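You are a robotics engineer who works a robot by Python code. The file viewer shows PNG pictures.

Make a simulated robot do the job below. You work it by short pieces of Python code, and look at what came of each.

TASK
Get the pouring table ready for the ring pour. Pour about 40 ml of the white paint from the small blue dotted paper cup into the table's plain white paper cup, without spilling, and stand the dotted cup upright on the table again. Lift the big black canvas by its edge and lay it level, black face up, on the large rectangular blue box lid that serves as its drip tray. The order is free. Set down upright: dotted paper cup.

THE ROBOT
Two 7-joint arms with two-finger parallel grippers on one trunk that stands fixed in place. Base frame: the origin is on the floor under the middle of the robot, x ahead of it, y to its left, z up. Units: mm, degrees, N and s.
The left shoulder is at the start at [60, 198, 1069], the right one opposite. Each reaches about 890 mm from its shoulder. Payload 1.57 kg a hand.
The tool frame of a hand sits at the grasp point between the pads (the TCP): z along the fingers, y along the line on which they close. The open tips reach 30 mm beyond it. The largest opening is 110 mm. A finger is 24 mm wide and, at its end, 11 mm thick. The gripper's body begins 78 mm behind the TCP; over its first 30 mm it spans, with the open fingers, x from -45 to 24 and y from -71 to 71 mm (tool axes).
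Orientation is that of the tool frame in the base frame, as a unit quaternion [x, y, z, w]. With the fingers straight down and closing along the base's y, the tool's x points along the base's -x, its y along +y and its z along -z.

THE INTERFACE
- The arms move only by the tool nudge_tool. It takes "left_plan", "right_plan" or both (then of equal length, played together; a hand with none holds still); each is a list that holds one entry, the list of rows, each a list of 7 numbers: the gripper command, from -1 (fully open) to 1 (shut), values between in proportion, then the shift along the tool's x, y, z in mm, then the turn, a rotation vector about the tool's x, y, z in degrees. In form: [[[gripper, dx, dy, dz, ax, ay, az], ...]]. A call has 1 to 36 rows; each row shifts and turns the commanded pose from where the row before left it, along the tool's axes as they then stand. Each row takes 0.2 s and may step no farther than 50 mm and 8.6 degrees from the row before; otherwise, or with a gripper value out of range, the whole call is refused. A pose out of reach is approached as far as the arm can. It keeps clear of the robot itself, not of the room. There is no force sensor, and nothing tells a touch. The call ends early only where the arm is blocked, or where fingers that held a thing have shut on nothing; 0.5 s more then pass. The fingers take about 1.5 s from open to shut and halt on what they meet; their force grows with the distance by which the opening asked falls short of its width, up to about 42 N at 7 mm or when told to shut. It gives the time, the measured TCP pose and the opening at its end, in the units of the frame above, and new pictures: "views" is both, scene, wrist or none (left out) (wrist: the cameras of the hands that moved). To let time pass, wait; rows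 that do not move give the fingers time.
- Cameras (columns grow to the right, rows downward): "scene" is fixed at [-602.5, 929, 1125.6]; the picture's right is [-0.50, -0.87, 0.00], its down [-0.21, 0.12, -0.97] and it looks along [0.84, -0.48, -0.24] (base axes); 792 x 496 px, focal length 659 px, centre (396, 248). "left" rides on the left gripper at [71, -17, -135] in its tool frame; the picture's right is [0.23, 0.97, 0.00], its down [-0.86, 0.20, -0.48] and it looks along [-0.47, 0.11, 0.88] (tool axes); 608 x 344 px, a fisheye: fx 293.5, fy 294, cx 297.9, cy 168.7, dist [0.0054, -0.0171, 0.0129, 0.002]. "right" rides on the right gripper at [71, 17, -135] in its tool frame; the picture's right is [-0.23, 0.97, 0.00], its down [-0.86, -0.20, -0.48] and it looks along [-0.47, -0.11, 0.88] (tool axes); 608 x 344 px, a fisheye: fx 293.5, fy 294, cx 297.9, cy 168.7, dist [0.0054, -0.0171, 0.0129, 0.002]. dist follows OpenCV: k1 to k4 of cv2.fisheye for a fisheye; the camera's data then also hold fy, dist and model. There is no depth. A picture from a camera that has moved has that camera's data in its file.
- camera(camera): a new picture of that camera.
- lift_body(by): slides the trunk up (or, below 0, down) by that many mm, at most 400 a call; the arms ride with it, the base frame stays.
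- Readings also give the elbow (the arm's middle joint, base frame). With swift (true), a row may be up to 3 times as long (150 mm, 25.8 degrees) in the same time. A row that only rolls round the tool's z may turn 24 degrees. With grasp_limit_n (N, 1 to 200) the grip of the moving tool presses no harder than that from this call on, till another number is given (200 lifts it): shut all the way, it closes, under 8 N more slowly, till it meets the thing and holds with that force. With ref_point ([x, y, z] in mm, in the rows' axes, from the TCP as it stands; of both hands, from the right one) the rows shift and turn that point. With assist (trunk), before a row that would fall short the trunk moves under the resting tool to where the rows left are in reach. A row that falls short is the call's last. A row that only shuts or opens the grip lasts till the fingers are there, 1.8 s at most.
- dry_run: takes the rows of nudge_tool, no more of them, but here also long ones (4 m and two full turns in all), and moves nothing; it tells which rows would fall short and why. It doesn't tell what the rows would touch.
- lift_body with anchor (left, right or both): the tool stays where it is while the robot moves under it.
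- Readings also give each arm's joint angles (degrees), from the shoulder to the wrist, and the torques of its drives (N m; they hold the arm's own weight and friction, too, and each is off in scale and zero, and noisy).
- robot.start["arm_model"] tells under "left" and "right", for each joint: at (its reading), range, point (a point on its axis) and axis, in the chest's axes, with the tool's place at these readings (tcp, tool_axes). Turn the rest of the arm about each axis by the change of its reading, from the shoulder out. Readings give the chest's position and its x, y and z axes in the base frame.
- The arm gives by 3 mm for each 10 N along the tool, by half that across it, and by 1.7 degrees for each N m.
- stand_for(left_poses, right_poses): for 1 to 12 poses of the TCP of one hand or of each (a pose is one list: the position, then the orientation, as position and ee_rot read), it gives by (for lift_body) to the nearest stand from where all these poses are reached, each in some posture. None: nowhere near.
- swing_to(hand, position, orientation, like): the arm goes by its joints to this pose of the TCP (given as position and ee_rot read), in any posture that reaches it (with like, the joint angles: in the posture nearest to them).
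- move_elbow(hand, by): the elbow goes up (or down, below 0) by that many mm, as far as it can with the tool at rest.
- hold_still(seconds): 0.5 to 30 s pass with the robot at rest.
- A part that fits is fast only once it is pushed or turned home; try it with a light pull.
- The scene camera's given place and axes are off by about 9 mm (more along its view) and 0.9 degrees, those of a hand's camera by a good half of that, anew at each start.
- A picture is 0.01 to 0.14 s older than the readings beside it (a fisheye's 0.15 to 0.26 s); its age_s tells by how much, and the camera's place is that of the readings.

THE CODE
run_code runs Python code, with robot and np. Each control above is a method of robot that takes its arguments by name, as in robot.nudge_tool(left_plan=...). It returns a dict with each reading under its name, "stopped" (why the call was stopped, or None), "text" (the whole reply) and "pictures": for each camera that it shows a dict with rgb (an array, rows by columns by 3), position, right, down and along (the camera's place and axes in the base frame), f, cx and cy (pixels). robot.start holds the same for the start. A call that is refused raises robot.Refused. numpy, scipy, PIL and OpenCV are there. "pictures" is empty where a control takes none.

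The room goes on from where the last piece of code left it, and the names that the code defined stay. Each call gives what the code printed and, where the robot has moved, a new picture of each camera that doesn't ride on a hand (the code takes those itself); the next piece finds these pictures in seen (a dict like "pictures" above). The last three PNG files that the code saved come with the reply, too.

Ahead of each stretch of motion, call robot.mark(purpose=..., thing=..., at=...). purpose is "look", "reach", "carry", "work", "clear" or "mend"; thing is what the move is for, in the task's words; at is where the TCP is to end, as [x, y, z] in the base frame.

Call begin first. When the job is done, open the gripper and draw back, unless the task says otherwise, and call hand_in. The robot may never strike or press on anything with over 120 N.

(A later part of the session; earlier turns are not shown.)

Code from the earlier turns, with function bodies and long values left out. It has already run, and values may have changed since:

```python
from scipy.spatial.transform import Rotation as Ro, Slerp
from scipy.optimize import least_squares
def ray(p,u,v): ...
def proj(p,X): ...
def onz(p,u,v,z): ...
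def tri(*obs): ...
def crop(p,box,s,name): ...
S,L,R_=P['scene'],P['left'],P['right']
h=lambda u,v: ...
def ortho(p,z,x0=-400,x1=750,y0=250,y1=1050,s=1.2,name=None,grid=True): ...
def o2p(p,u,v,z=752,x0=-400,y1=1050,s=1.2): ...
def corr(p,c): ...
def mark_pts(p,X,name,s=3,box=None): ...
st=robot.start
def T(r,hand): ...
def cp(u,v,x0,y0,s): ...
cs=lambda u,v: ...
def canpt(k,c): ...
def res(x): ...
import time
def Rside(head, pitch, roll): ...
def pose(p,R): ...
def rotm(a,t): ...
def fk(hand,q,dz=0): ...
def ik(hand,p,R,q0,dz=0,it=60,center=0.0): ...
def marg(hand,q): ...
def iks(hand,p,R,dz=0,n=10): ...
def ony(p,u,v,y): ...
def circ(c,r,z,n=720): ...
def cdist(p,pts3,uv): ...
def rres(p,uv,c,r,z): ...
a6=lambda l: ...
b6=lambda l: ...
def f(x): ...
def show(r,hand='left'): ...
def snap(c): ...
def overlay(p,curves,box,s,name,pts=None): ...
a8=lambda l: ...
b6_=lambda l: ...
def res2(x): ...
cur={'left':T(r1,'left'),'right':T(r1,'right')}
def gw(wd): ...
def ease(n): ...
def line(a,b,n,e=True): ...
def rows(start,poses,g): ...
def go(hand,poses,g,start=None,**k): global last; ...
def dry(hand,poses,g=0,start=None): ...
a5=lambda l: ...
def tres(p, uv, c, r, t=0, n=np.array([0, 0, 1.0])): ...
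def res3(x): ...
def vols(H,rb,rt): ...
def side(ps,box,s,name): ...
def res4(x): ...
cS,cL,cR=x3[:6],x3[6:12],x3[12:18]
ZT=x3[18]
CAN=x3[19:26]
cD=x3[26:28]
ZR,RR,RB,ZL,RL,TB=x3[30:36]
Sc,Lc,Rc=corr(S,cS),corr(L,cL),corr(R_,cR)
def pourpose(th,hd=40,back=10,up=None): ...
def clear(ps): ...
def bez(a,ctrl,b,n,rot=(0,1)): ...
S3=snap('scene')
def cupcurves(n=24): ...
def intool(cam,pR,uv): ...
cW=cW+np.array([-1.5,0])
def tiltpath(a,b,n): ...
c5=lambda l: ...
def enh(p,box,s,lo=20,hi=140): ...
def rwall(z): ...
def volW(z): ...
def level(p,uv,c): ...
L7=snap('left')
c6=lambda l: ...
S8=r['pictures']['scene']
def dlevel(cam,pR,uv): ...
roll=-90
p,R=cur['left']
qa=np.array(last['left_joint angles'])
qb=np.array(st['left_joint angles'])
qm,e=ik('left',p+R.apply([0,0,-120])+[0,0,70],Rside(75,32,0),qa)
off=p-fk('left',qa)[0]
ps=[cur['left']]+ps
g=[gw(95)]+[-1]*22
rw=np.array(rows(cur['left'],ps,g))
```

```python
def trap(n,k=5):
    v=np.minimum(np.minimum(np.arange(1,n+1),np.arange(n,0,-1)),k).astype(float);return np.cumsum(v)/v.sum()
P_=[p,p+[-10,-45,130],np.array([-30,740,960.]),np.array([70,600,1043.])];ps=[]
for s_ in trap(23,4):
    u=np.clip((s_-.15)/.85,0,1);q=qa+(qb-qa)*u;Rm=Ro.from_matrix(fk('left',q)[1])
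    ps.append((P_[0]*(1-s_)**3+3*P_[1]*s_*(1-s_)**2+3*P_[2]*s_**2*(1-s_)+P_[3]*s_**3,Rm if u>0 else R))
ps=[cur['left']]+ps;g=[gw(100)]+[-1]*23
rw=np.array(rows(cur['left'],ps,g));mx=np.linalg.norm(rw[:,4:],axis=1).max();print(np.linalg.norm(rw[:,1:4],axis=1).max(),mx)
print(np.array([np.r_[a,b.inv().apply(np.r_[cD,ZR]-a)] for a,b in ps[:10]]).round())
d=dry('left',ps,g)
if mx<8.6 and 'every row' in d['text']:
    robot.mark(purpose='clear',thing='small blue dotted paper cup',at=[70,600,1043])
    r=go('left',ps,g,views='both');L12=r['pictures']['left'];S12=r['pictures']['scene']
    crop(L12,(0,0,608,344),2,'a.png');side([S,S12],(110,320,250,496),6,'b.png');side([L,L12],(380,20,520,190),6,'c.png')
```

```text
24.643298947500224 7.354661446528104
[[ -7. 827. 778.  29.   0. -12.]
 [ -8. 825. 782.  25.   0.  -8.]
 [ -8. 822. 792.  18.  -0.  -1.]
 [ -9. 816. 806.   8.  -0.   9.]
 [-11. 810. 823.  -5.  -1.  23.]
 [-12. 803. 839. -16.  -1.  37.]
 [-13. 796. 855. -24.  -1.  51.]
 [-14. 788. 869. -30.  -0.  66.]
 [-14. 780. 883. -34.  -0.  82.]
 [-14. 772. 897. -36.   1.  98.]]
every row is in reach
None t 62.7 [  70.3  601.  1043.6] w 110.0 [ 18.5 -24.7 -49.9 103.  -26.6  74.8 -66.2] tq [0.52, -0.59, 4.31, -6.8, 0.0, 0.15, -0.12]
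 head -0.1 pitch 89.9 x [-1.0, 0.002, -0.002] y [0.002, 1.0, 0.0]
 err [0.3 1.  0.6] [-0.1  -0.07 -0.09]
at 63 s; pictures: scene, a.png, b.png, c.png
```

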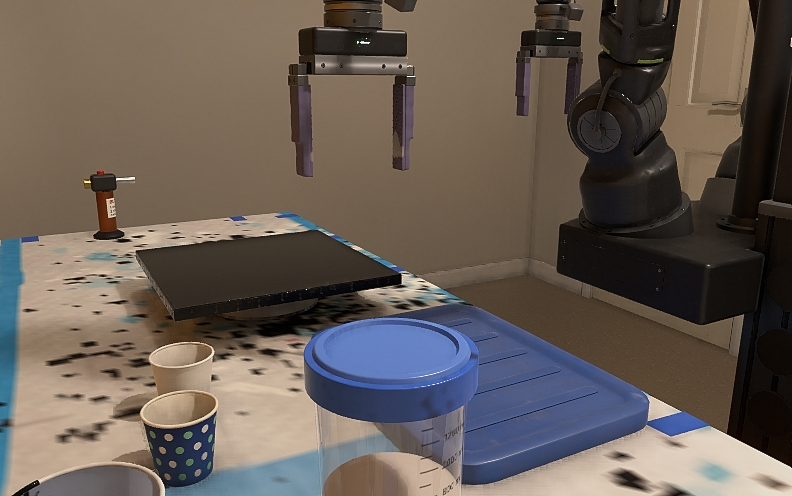

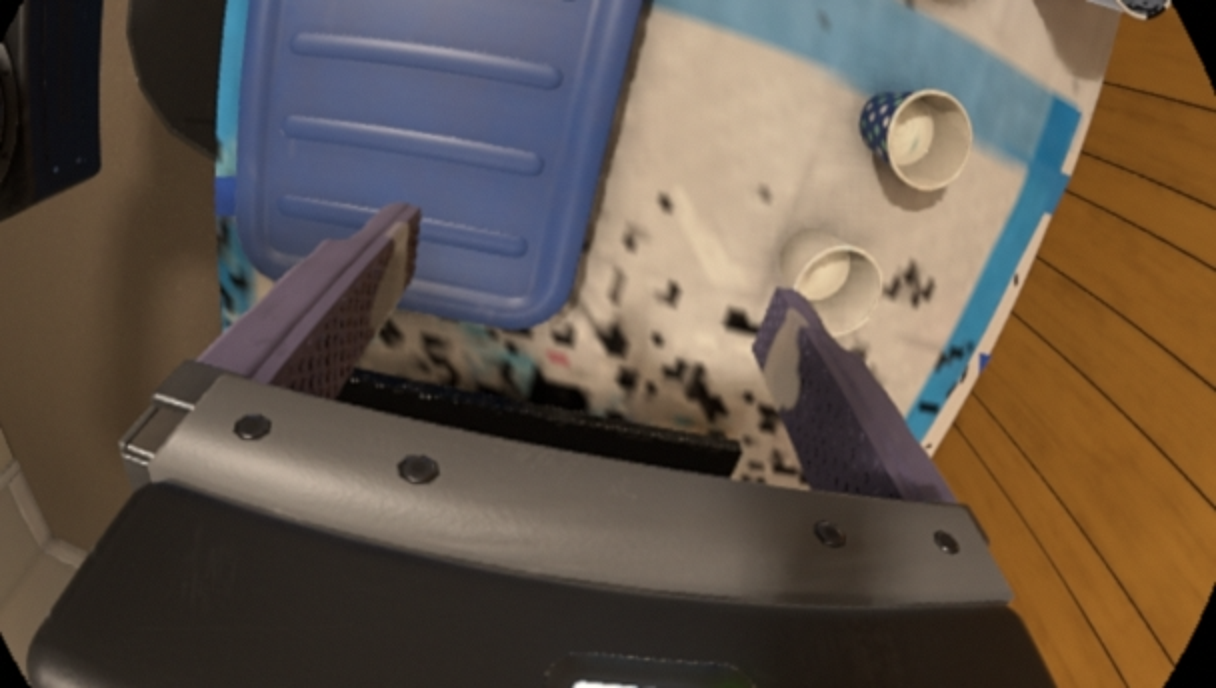

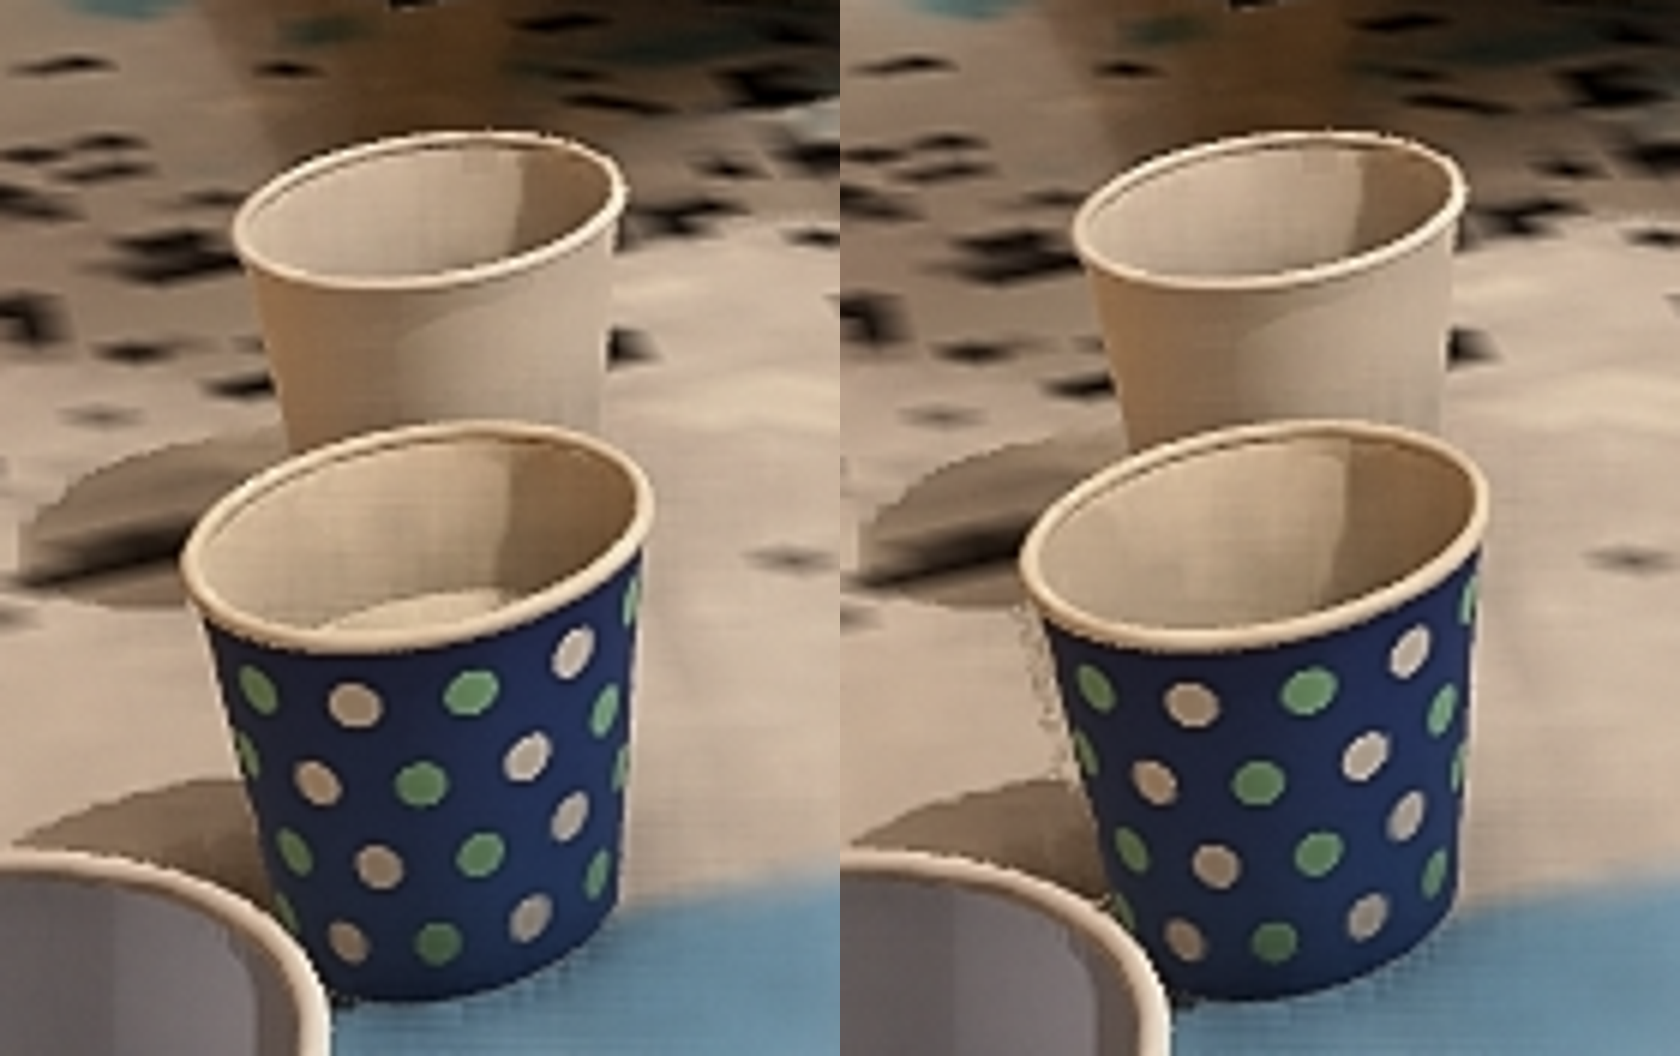

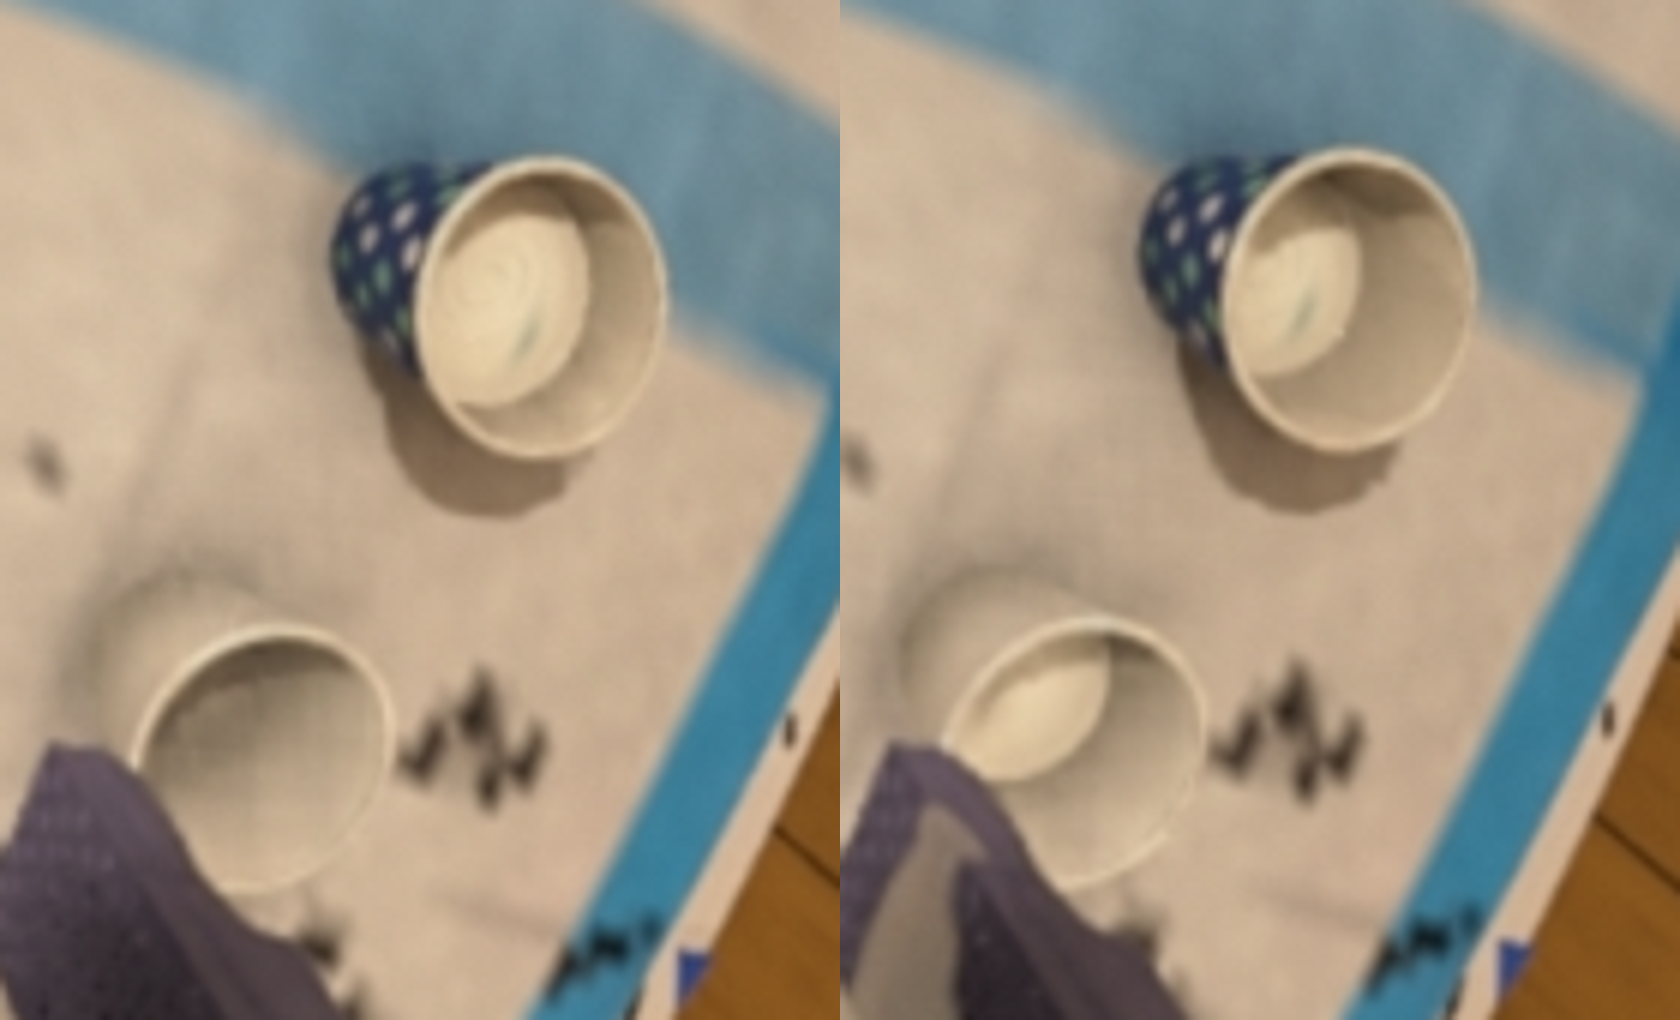

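```python
s=least_squares(lambda x:rres(corr(L12,cL),b6([(u-840,v) for u,v in [(1095,615),(1211,728),(1060,892),(943,750),(985,665),(1172,830)]]),x[:2],x[2],ZR),[*cW,36]);print(s.x)
level(L12,b6([(u-840,v) for u,v in [(1109,680),(1090,735),(1050,770),(1005,781)]]),s.x[:2])
XG=CAN[0]+70
robot.mark(purpose='reach',thing='big black canvas',at=[float(XG),428,804])
r=robot.lift_body(by=-130);show(r,'right');print(r['trunk travel left (down, up)'])
for h_ in cur:cur[h_]=T(r,h_)
Rc_=Rside(90,3,-90);pre=(np.array([XG,365,809.]),Rc_)
def bez2(a,ctrl,b,n,k=4,rot=(0,1)):
    P_=[a[0]]+[np.array(c,float) for c in ctrl]+[np.array(b[0],float)];sl=Slerp([0,1],Ro.concatenate([a[1],b[1]]));out=[]
    for s in trap(n,k):
        Q=P_
        while len(Q)>1:Q=[Q[i]*(1-s)+Q[i+1]*s for i in range(len(Q)-1)]
        out.append((Q[0],sl(np.clip((s-rot[0])/(rot[1]-rot[0]),0,1))))
    return out
ps=bez2(cur['right'],[[500,220,835]],pre,22,4,(0,.95))
rw=np.array(rows(cur['right'],ps,0));mx=np.linalg.norm(rw[:,4:],axis=1).max();print(mx)
body=np.array([[a,b,c] for a in(-24,24) for b in(-58,58) for c in(-78,-122)]+[[a,b,30] for a in(-12,12) for b in(-40,40)],float)
print([round(min([q[2] for q in (a+b.apply(body)) if q[1]>275]+[999])) for a,b in ps])
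d=dry('right',ps+line(pre,(np.array([XG,430,804.]),Rc_),3),0)
if mx<8.6 and 'every row' in d['text']:
    r=go('right',ps,gw(50),views='both',grasp_limit_n=200);R13=r['pictures']['right'];S13=r['pictures']['scene'];r13=r
    crop(R13,(0,0,608,344),2,'a.png');crop(S13,(300,180,520,320),6,'b.png')
```

```text
[125.59 793.75  36.56]
level [20.25] ml 43.4 [-0.7  0.   0.4  0.2] free centre [758.29 128.4  797.38] 30.8
None t 64.8 [387.9  34.1 948.1] w 110.0 [-61.8  20.1 -23.   98.5  -7.9  75.9  42. ] tq [-2.66, -8.35, 0.73, -6.7, -0.1, -0.06, -0.07]
 head -90.0 pitch 89.9 x [-1.0, 0.0, -0.0] y [0.0, 1.0, -0.002]
[-387.0, 203.0]
4.826293159048725
[999, 999, 999, 999, 999, 999, 999, 999, 999, 999, 999, 862, 859, 857, 782, 778, 775, 773, 771, 770, 756, 755]
every row is in reach
None t 70.2 [521.7 366.  810.2] w 50.0 [ -8.2  83.5  35.1  68.1  65.6  34.9 -48.8] tq [-6.07, -18.11, 6.96, -2.83, 0.39, 0.94, -0.03]
 head 90.1 pitch 2.5 x [-1.0, -0.001, 0.001] y [0.001, 0.044, 0.999]
 err [0.4 1.  1.2] [0.49 0.08 0.08]
at 70 s; pictures: scene, a.png, b.png
```

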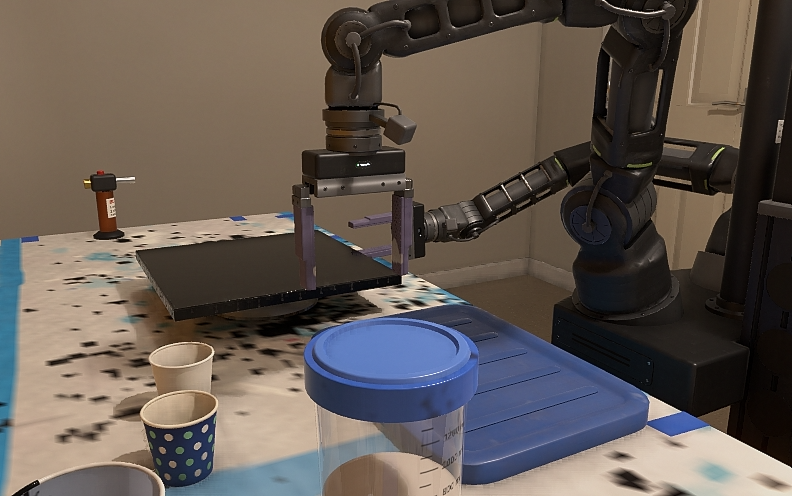

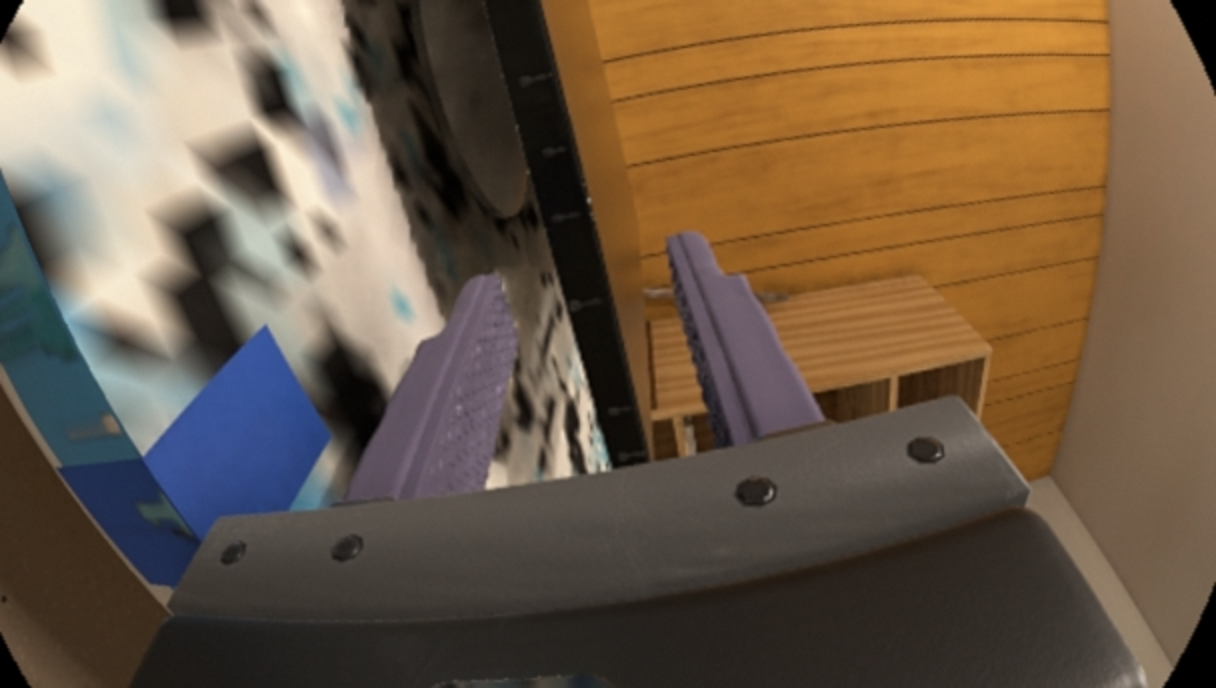

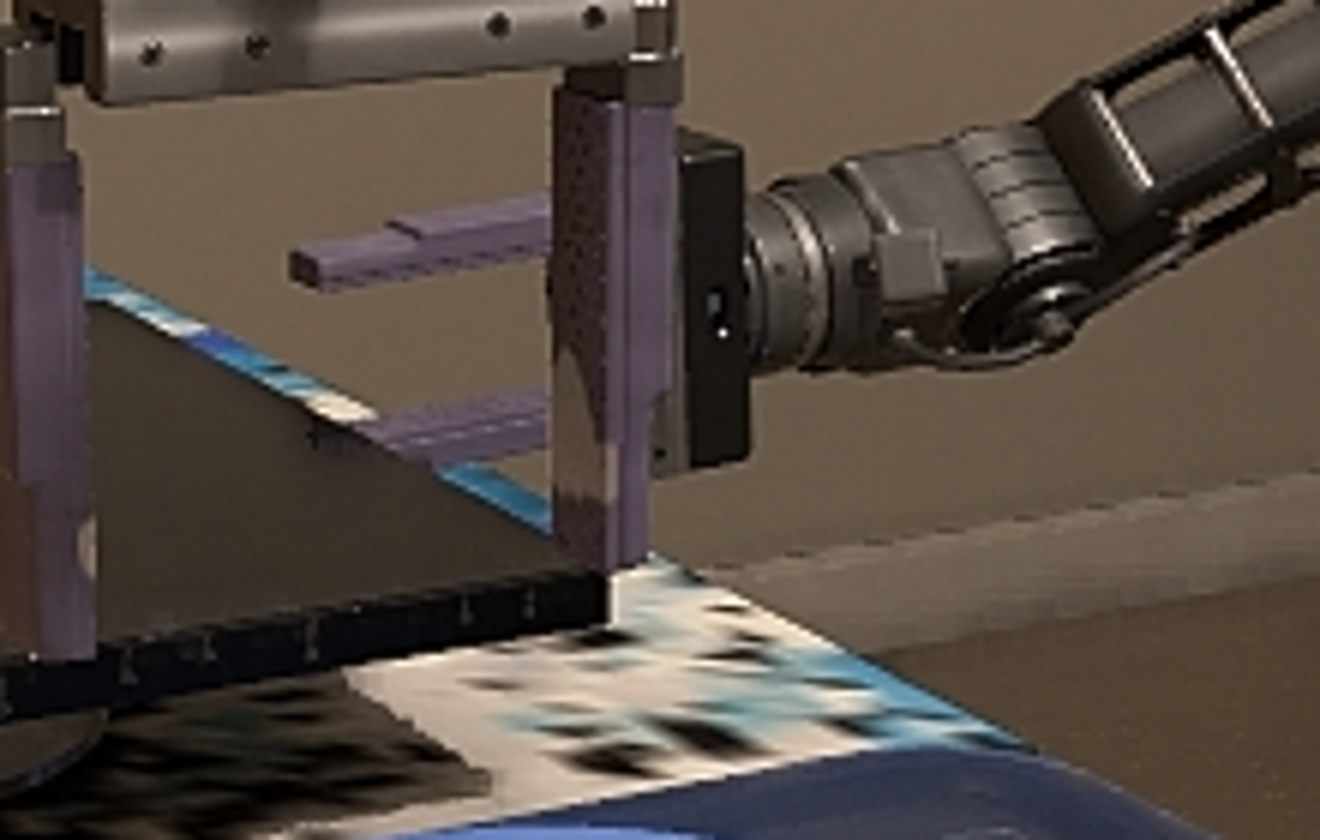

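```python
R13c=corr(R13,cR)
print('top',[ony(R13c,*h(*a),422.5) for a in [(541,5),(590,200),(648,455)]]);print('bot',[ony(R13c,*h(*a),422.5) for a in [(485,5),(537,205),(611,462)]])
print('table edge',[onz(R13c,*h(*a),ZT) for a in [(143,457),(5,185),(267,325),(332,435)]])
print('tape',tri((R13c,*h(267,325)),(Rc,*o2p(R_,1064,864))),tri((R13c,*h(143,457)),(Rc,*o2p(R_,1064,922))))
L13=snap('left');L13c=corr(L13,cL)
p13,Rr13=cur['right'];t50=np.array([[a,b,30] for a in(-11.4,11.4) for b in(-25,25)])
overlay(R13c,[p13+Rr13.apply(t50)],(200,80,400,240),6,'a.png')
ortho(L13c,762,-100,300,260,680,2.5,'b.png')
def rrect(x0,x1,y0,y1,r,z,n=8):
    out=[]
    for cx,cy,a0 in ((x1-r,y1-r,0),(x0+r,y1-r,90),(x0+r,y0+r,180),(x1-r,y0+r,270)):
        for a in np.radians(a0+np.linspace(0,90,5)):out.append([cx+r*np.cos(a),cy+r*np.sin(a),z])
    for t in np.linspace(0,1,n):
        out+=[[x0+r+(x1-x0-2*r)*t,y0,z],[x0+r+(x1-x0-2*r)*t,y1,z],[x0,y0+r+(y1-y0-2*r)*t,z],[x1,y0+r+(y1-y0-2*r)*t,z]]
    return np.array(out)
overlay(Sc,[rrect(-168,231,326,616,45,z) for z in (ZT,ZT+22)],(380,290,720,496),4,'c.png')
```

```text
top [array([435.23, 422.5 , 811.64]), array([500.9 , 422.5 , 811.75]), array([610.78, 422.5 , 810.8 ])]
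bot [array([430.36, 422.5 , 794.78]), array([498.67, 422.5 , 794.13]), array([611.51, 422.5 , 794.82])]
table edge [array([488.93, 291.26, 740.53]), array([437.07, 291.18, 740.53]), array([489.12, 340.63, 740.53]), array([524.17, 343.71, 740.53])]
tape (array([487.48, 334.04, 746.45]), [0.7, 0.7]) (array([482.05, 278.67, 760.6 ]), [1.3, 1.3])
at 70 s; pictures: a.png, b.png, c.png
```

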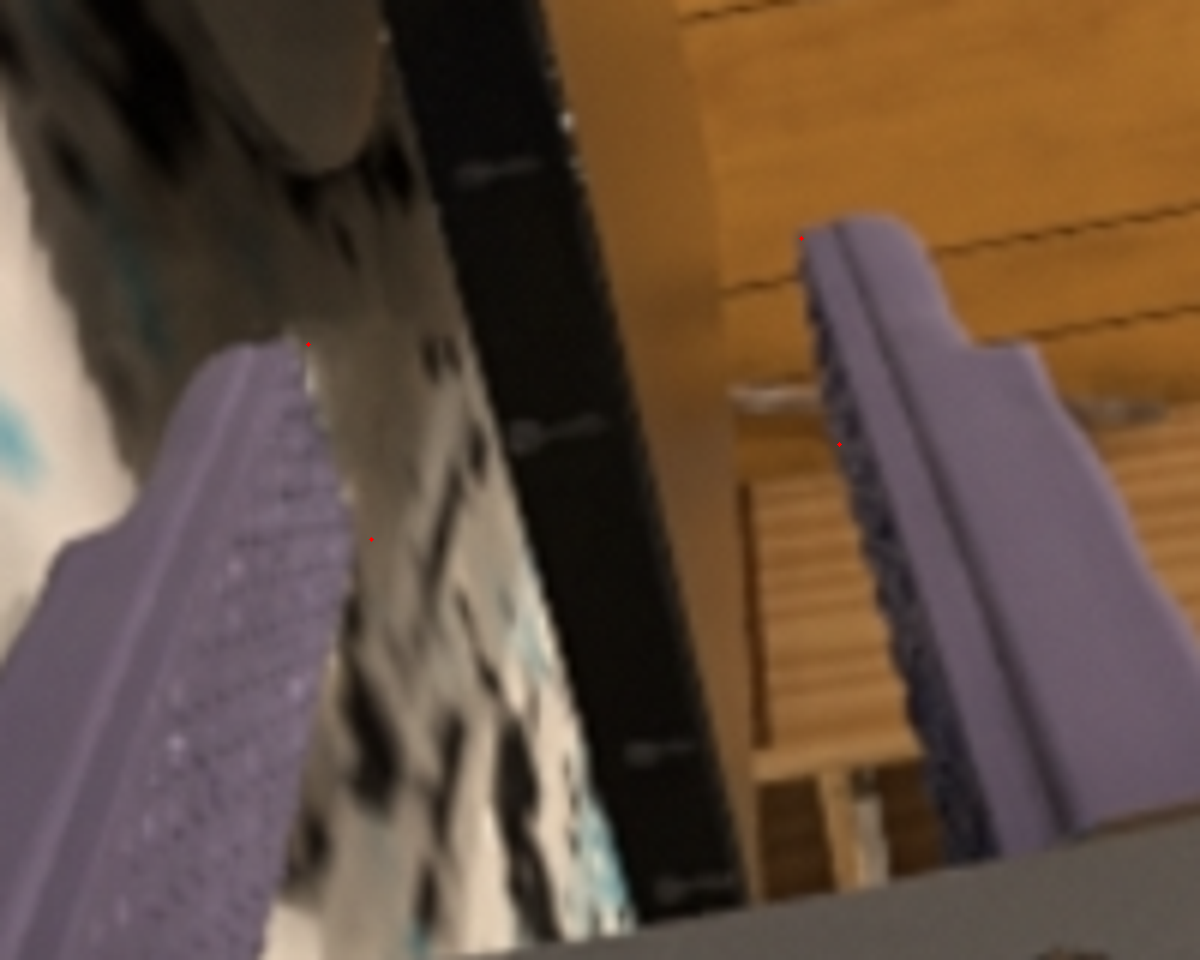

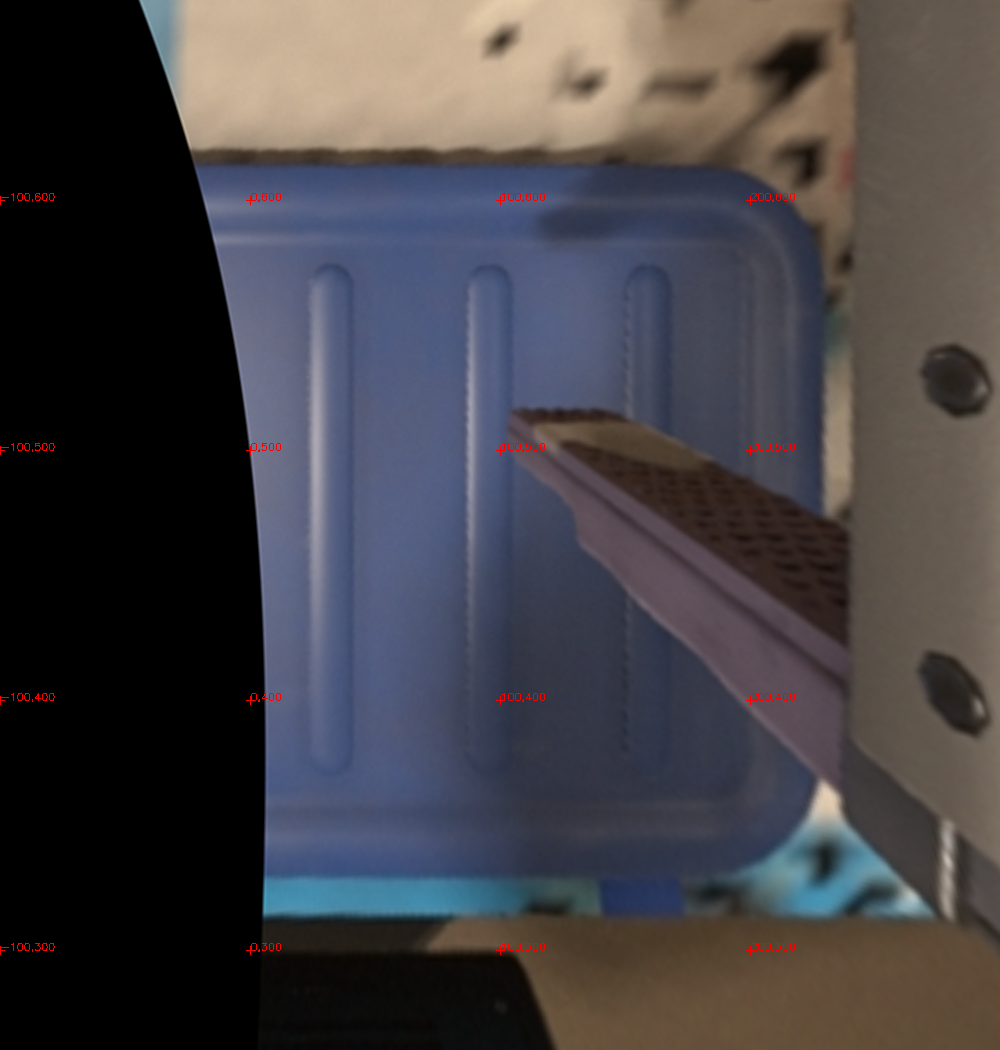

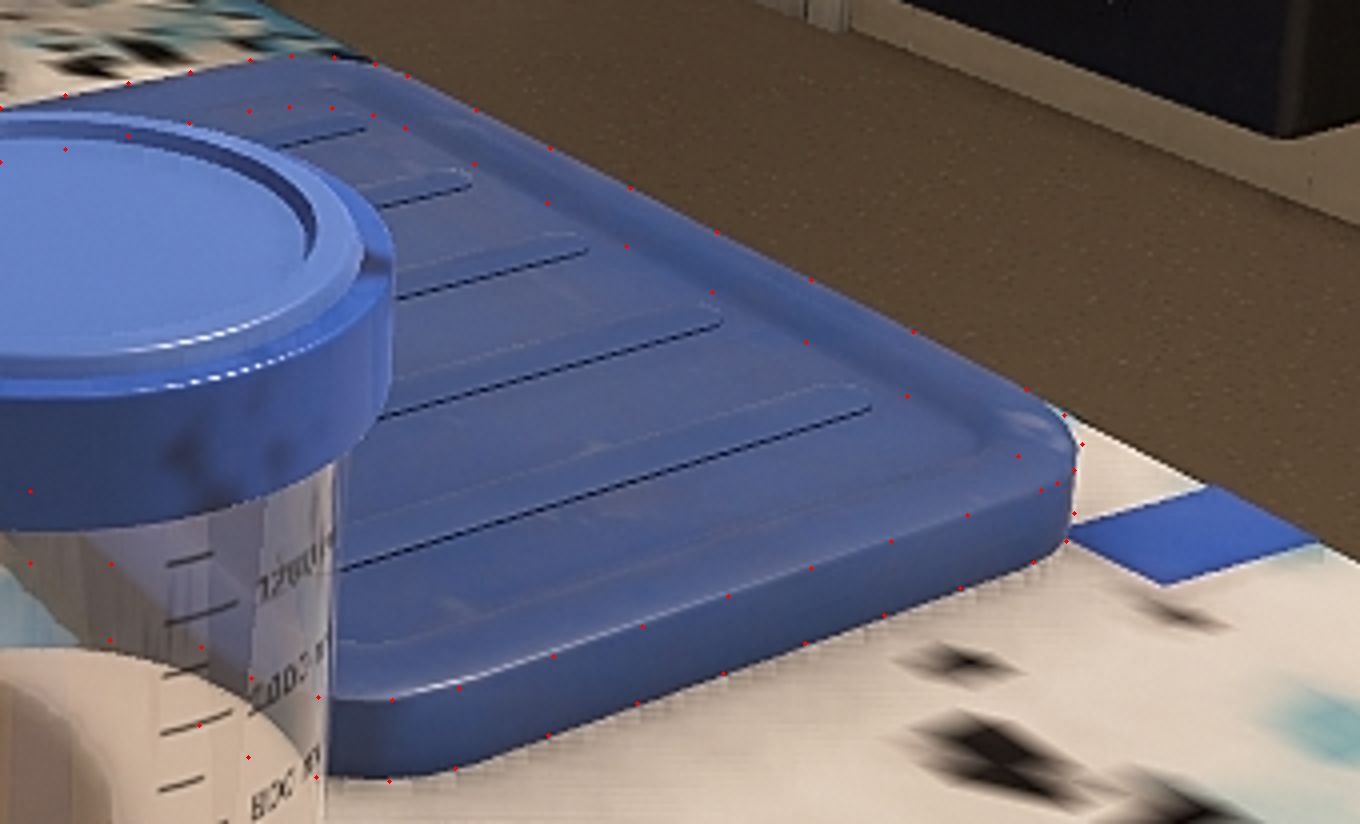

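```python
gp=(np.array([XG,431.5,803.6]),Rside(90,2.5,-90))
ps=line(cur['right'],gp,6)
r=go('right',ps+[gp],[gw(50)]*3+[gw(44)]*3+[1],views='both');R14=r['pictures']['right'];S14=r['pictures']['scene'];r14=r
crop(R14,(0,0,608,344),2,'a.png');crop(S14,(120,180,480,340),4,'b.png')
```

```text
None t 73.1 [521.4 431.6 805.1] w 17.8 [-18.8  93.6  34.6  49.5  64.1  36.6 -43. ] tq [-5.42, -17.31, 3.76, -3.09, -0.23, -0.31, -0.18]
 head 89.8 pitch 1.0 x [-1.0, 0.003, -0.003] y [-0.003, 0.017, 1.0]
 err [0.1 0.1 1.5] [ 1.53 -0.17 -0.16]
at 73 s; pictures: scene, a.png, b.png
```

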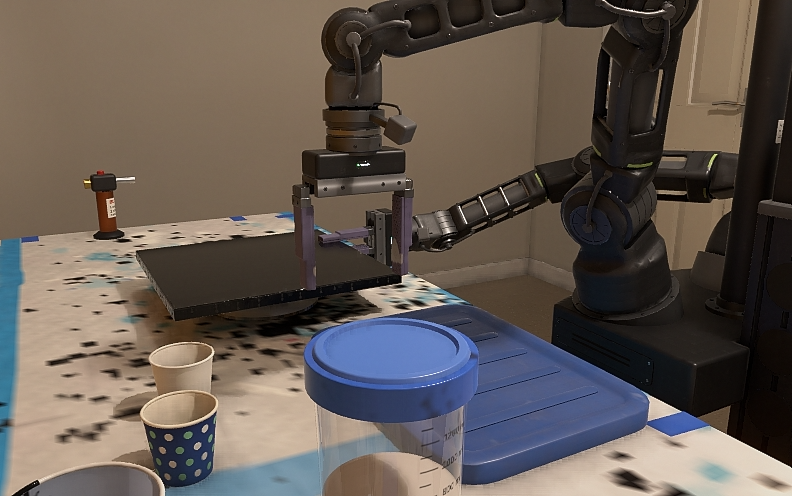

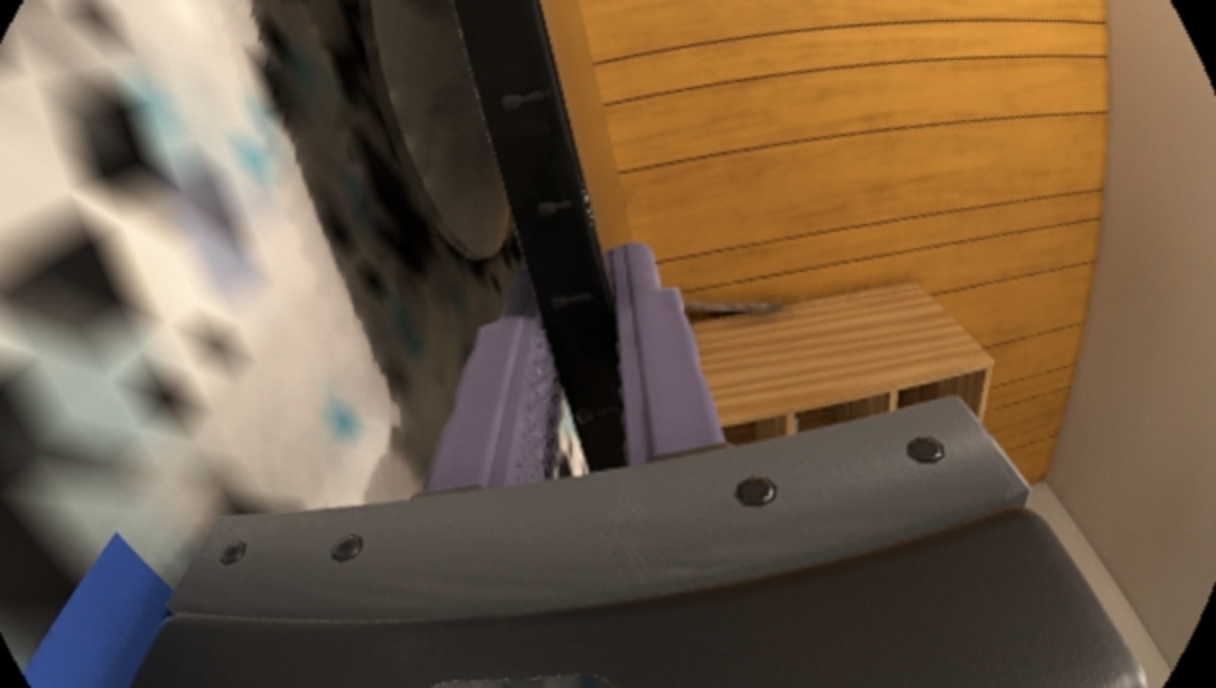

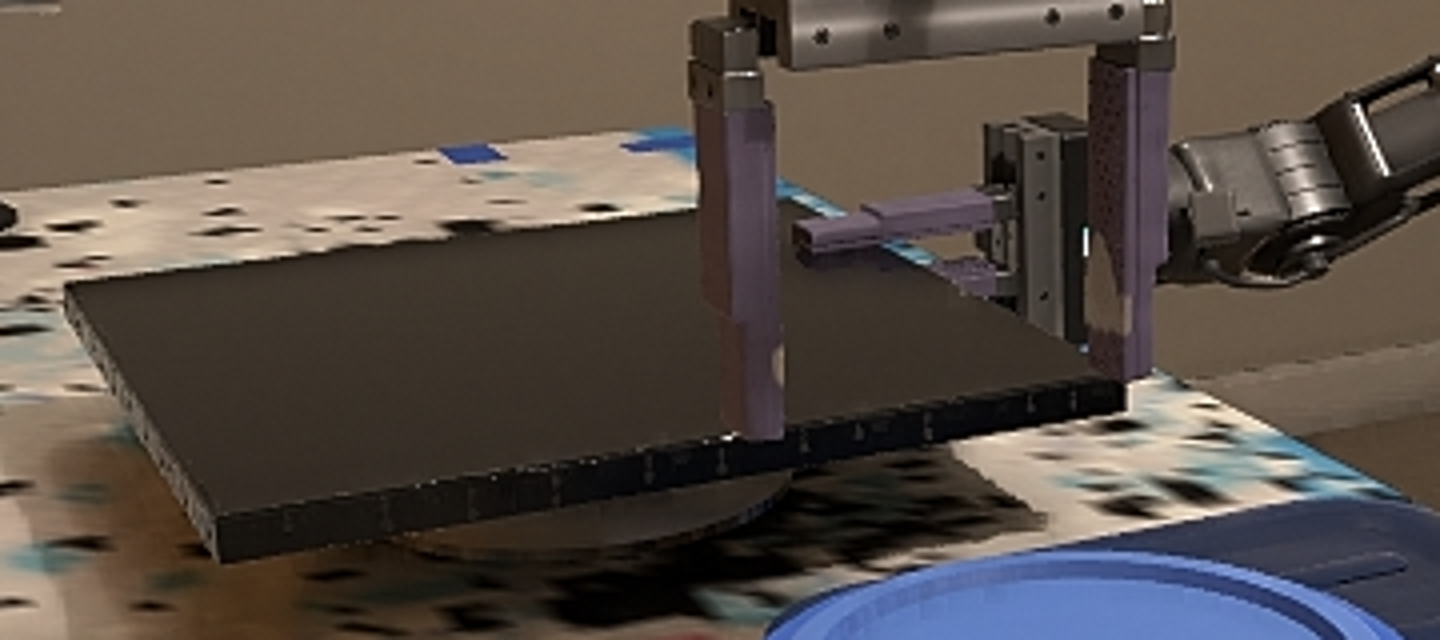

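```python
robot.mark(purpose='carry',thing='big black canvas',at=[110,292,774])
e=(np.array([XG-12,418,858.]),Rside(90,-3,-90))
ps=bez(cur['right'],[cur['right'][0]+[0,0,40]],e,9,(0,.5))
d=dry('right',ps,1)
r=go('right',ps,1,views='both');R15=r['pictures']['right'];S15=r['pictures']['scene'];r15=r
time.sleep(.8);S15b=snap('scene');R15b=snap('right')
side([R14,R15b],(150,0,450,260),3,'a.png');crop(S15,(120,160,480,340),4,'b.png');crop(S15b,(120,160,480,340),4,'c.png')
```

```text
every row is in reach
None t 75.4 [510.5 417.4 857.1] w 17.6 [-15.6  85.4  36.5  61.1  69.4  34.4 -47.6] tq [-6.3, -20.04, 8.29, -4.02, 1.14, 1.83, 0.12]
 head 90.2 pitch -1.1 x [-1.0, -0.004, 0.004] y [0.004, -0.02, 1.0]
 err [ 1.2 -0.6 -0.9] [-1.87  0.24  0.25]
at 75 s; pictures: scene, a.png, b.png, c.png
```

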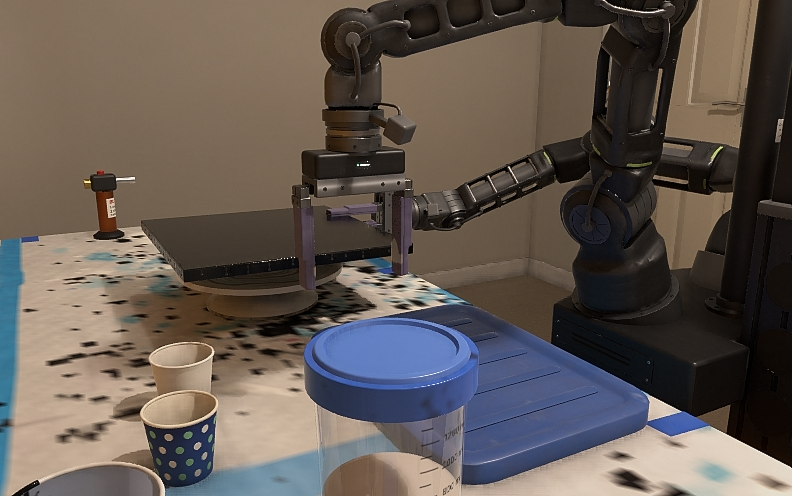

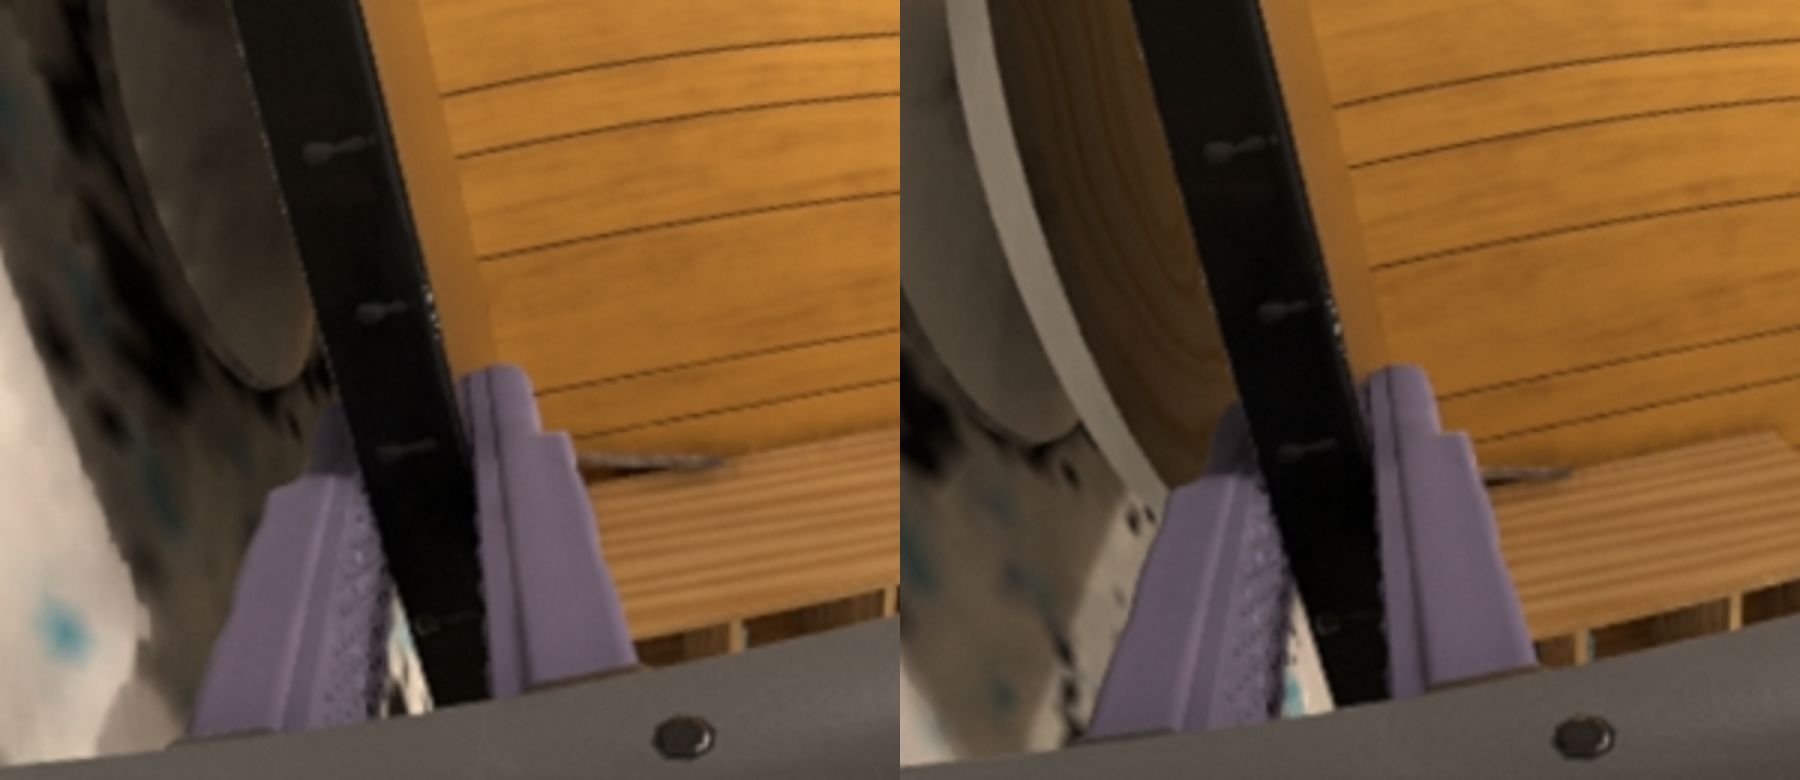

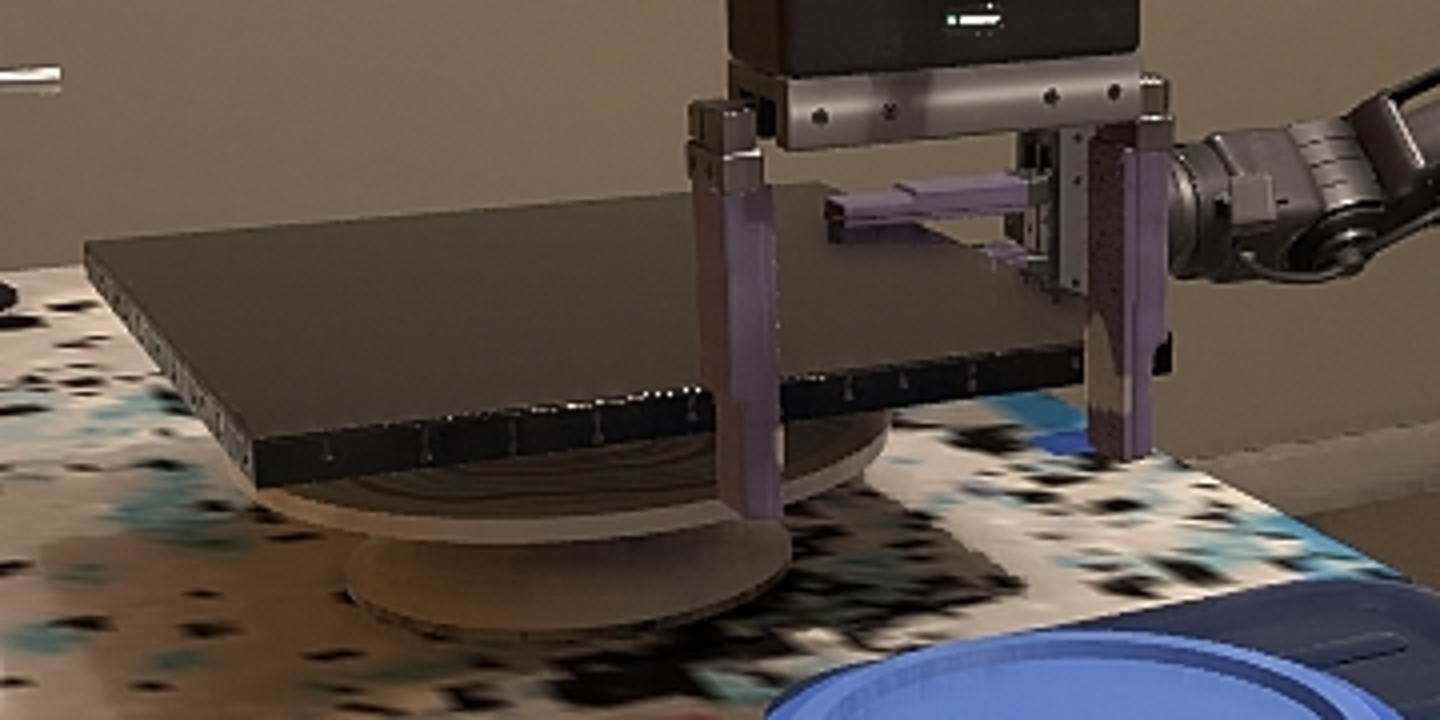

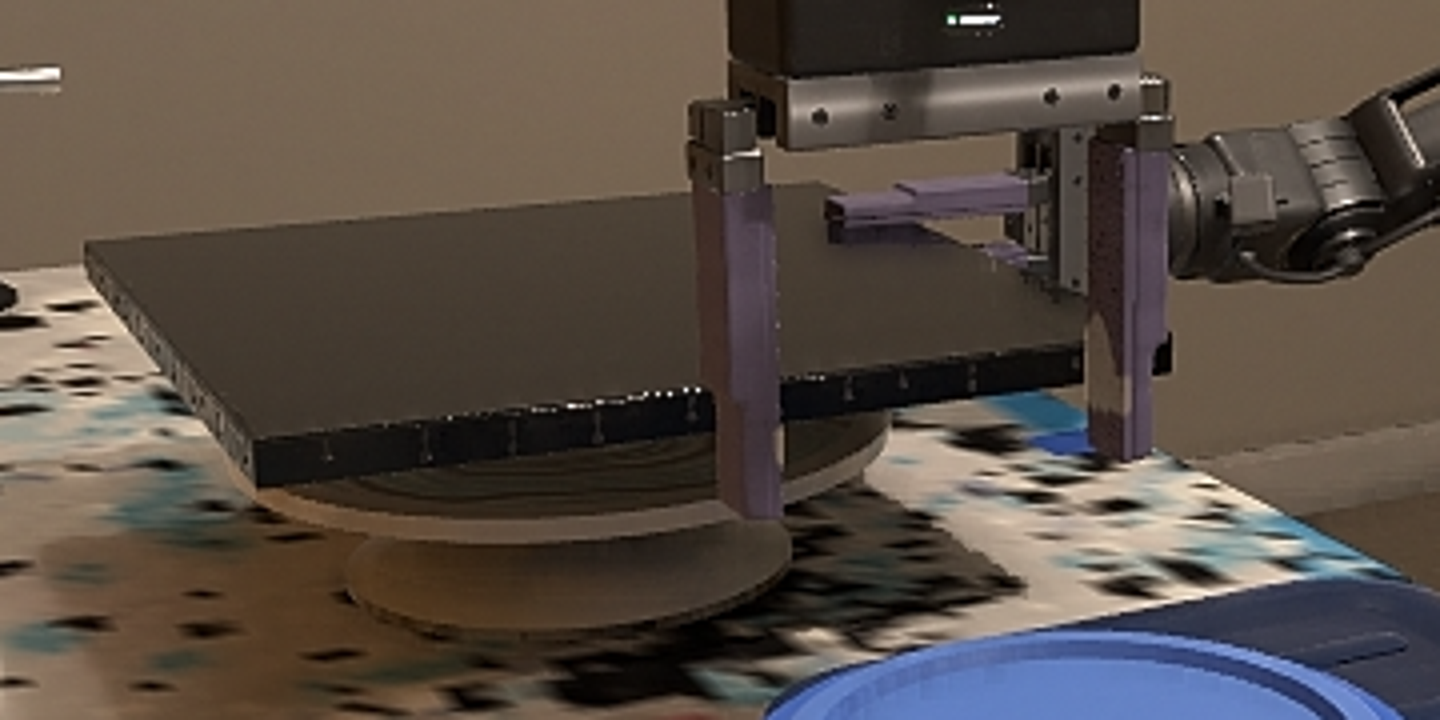

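```python
def canfit(cam,obs,pR):
    # canvas pose as a small turn about the grasp point
    loc={k:canpt(k,CAN)-np.array([521.4,431.6,803]) for k in obs}
    def f(x): return np.r_[np.concatenate([proj(cam,pR[0]+x[3:]+Ro.from_rotvec(np.radians(x[:3])).apply(loc[k]))[0]-obs[k] for k in obs]),x[3:]/2]
    s=least_squares(f,np.zeros(6));print('canvas turn',s.x[:3],'shift',s.x[3:],s.fun.round(1));return s.x
c4=lambda u,v:cp(u,v,120,160,4)
canfit(Sc,{'xl_yh_t':c4(255,439),'xl_yh_b':c4(257,489),'xh_yh_t':c4(84,241),'xh_yl_t':c4(820,181),'xl_yl_t':c4(1172,333),'xl_yl_b':c4(1171,374)},cur['right'])
e=(np.array([385,355,850.]),Rside(90,-2,-90))
ps=line(cur['right'],e,9)
d=dry('right',ps,1)
if 'every row' in d['text']:
    r=go('right',ps,1)
    if not r['stopped']:
        r=robot.lift_body(by=r['trunk travel left (down, up)'][1]-1,anchor='right');show(r,'right');print(r['trunk travel left (down, up)'])
        for h_ in cur:cur[h_]=T(r,h_)
        last=r
```

```text
canvas turn [ 0.83 -0.12  0.2 ] shift [-0.32  1.11 -1.58] [-0.   0.4  0.2 -0.1  0.2 -0.4  0.2 -0.2 -0.1 -0.2 -0.2 -0.3 -0.2  0.6
 -0.8]
every row is in reach
None t 77.4 [383.3 356.4 847. ] w 17.6 [   8.7   87.    55.1  102.5   99.1   17.1 -102.5] tq [-5.68, -13.57, 11.21, 0.01, -0.15, 2.54, 0.2]
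 head 90.0 pitch -1.9 x [-1.0, 0.0, -0.006] y [-0.006, -0.034, 0.999]
 err [-1.7  1.4 -3. ] [-0.06 -0.32 -0.01]
None t 80.9 [383.8 355.9 846.1] w 17.6 [  4.5 106.   36.4  80.1  77.9  35.9 -91.1] tq [-4.77, -14.01, 10.07, 1.62, 0.18, 2.58, 0.13]
 head 89.7 pitch -1.8 x [-1.0, 0.006, 0.0] y [-0.0, -0.031, 1.0]
[-589.0, 1.0]
at 81 s; pictures: scene
```

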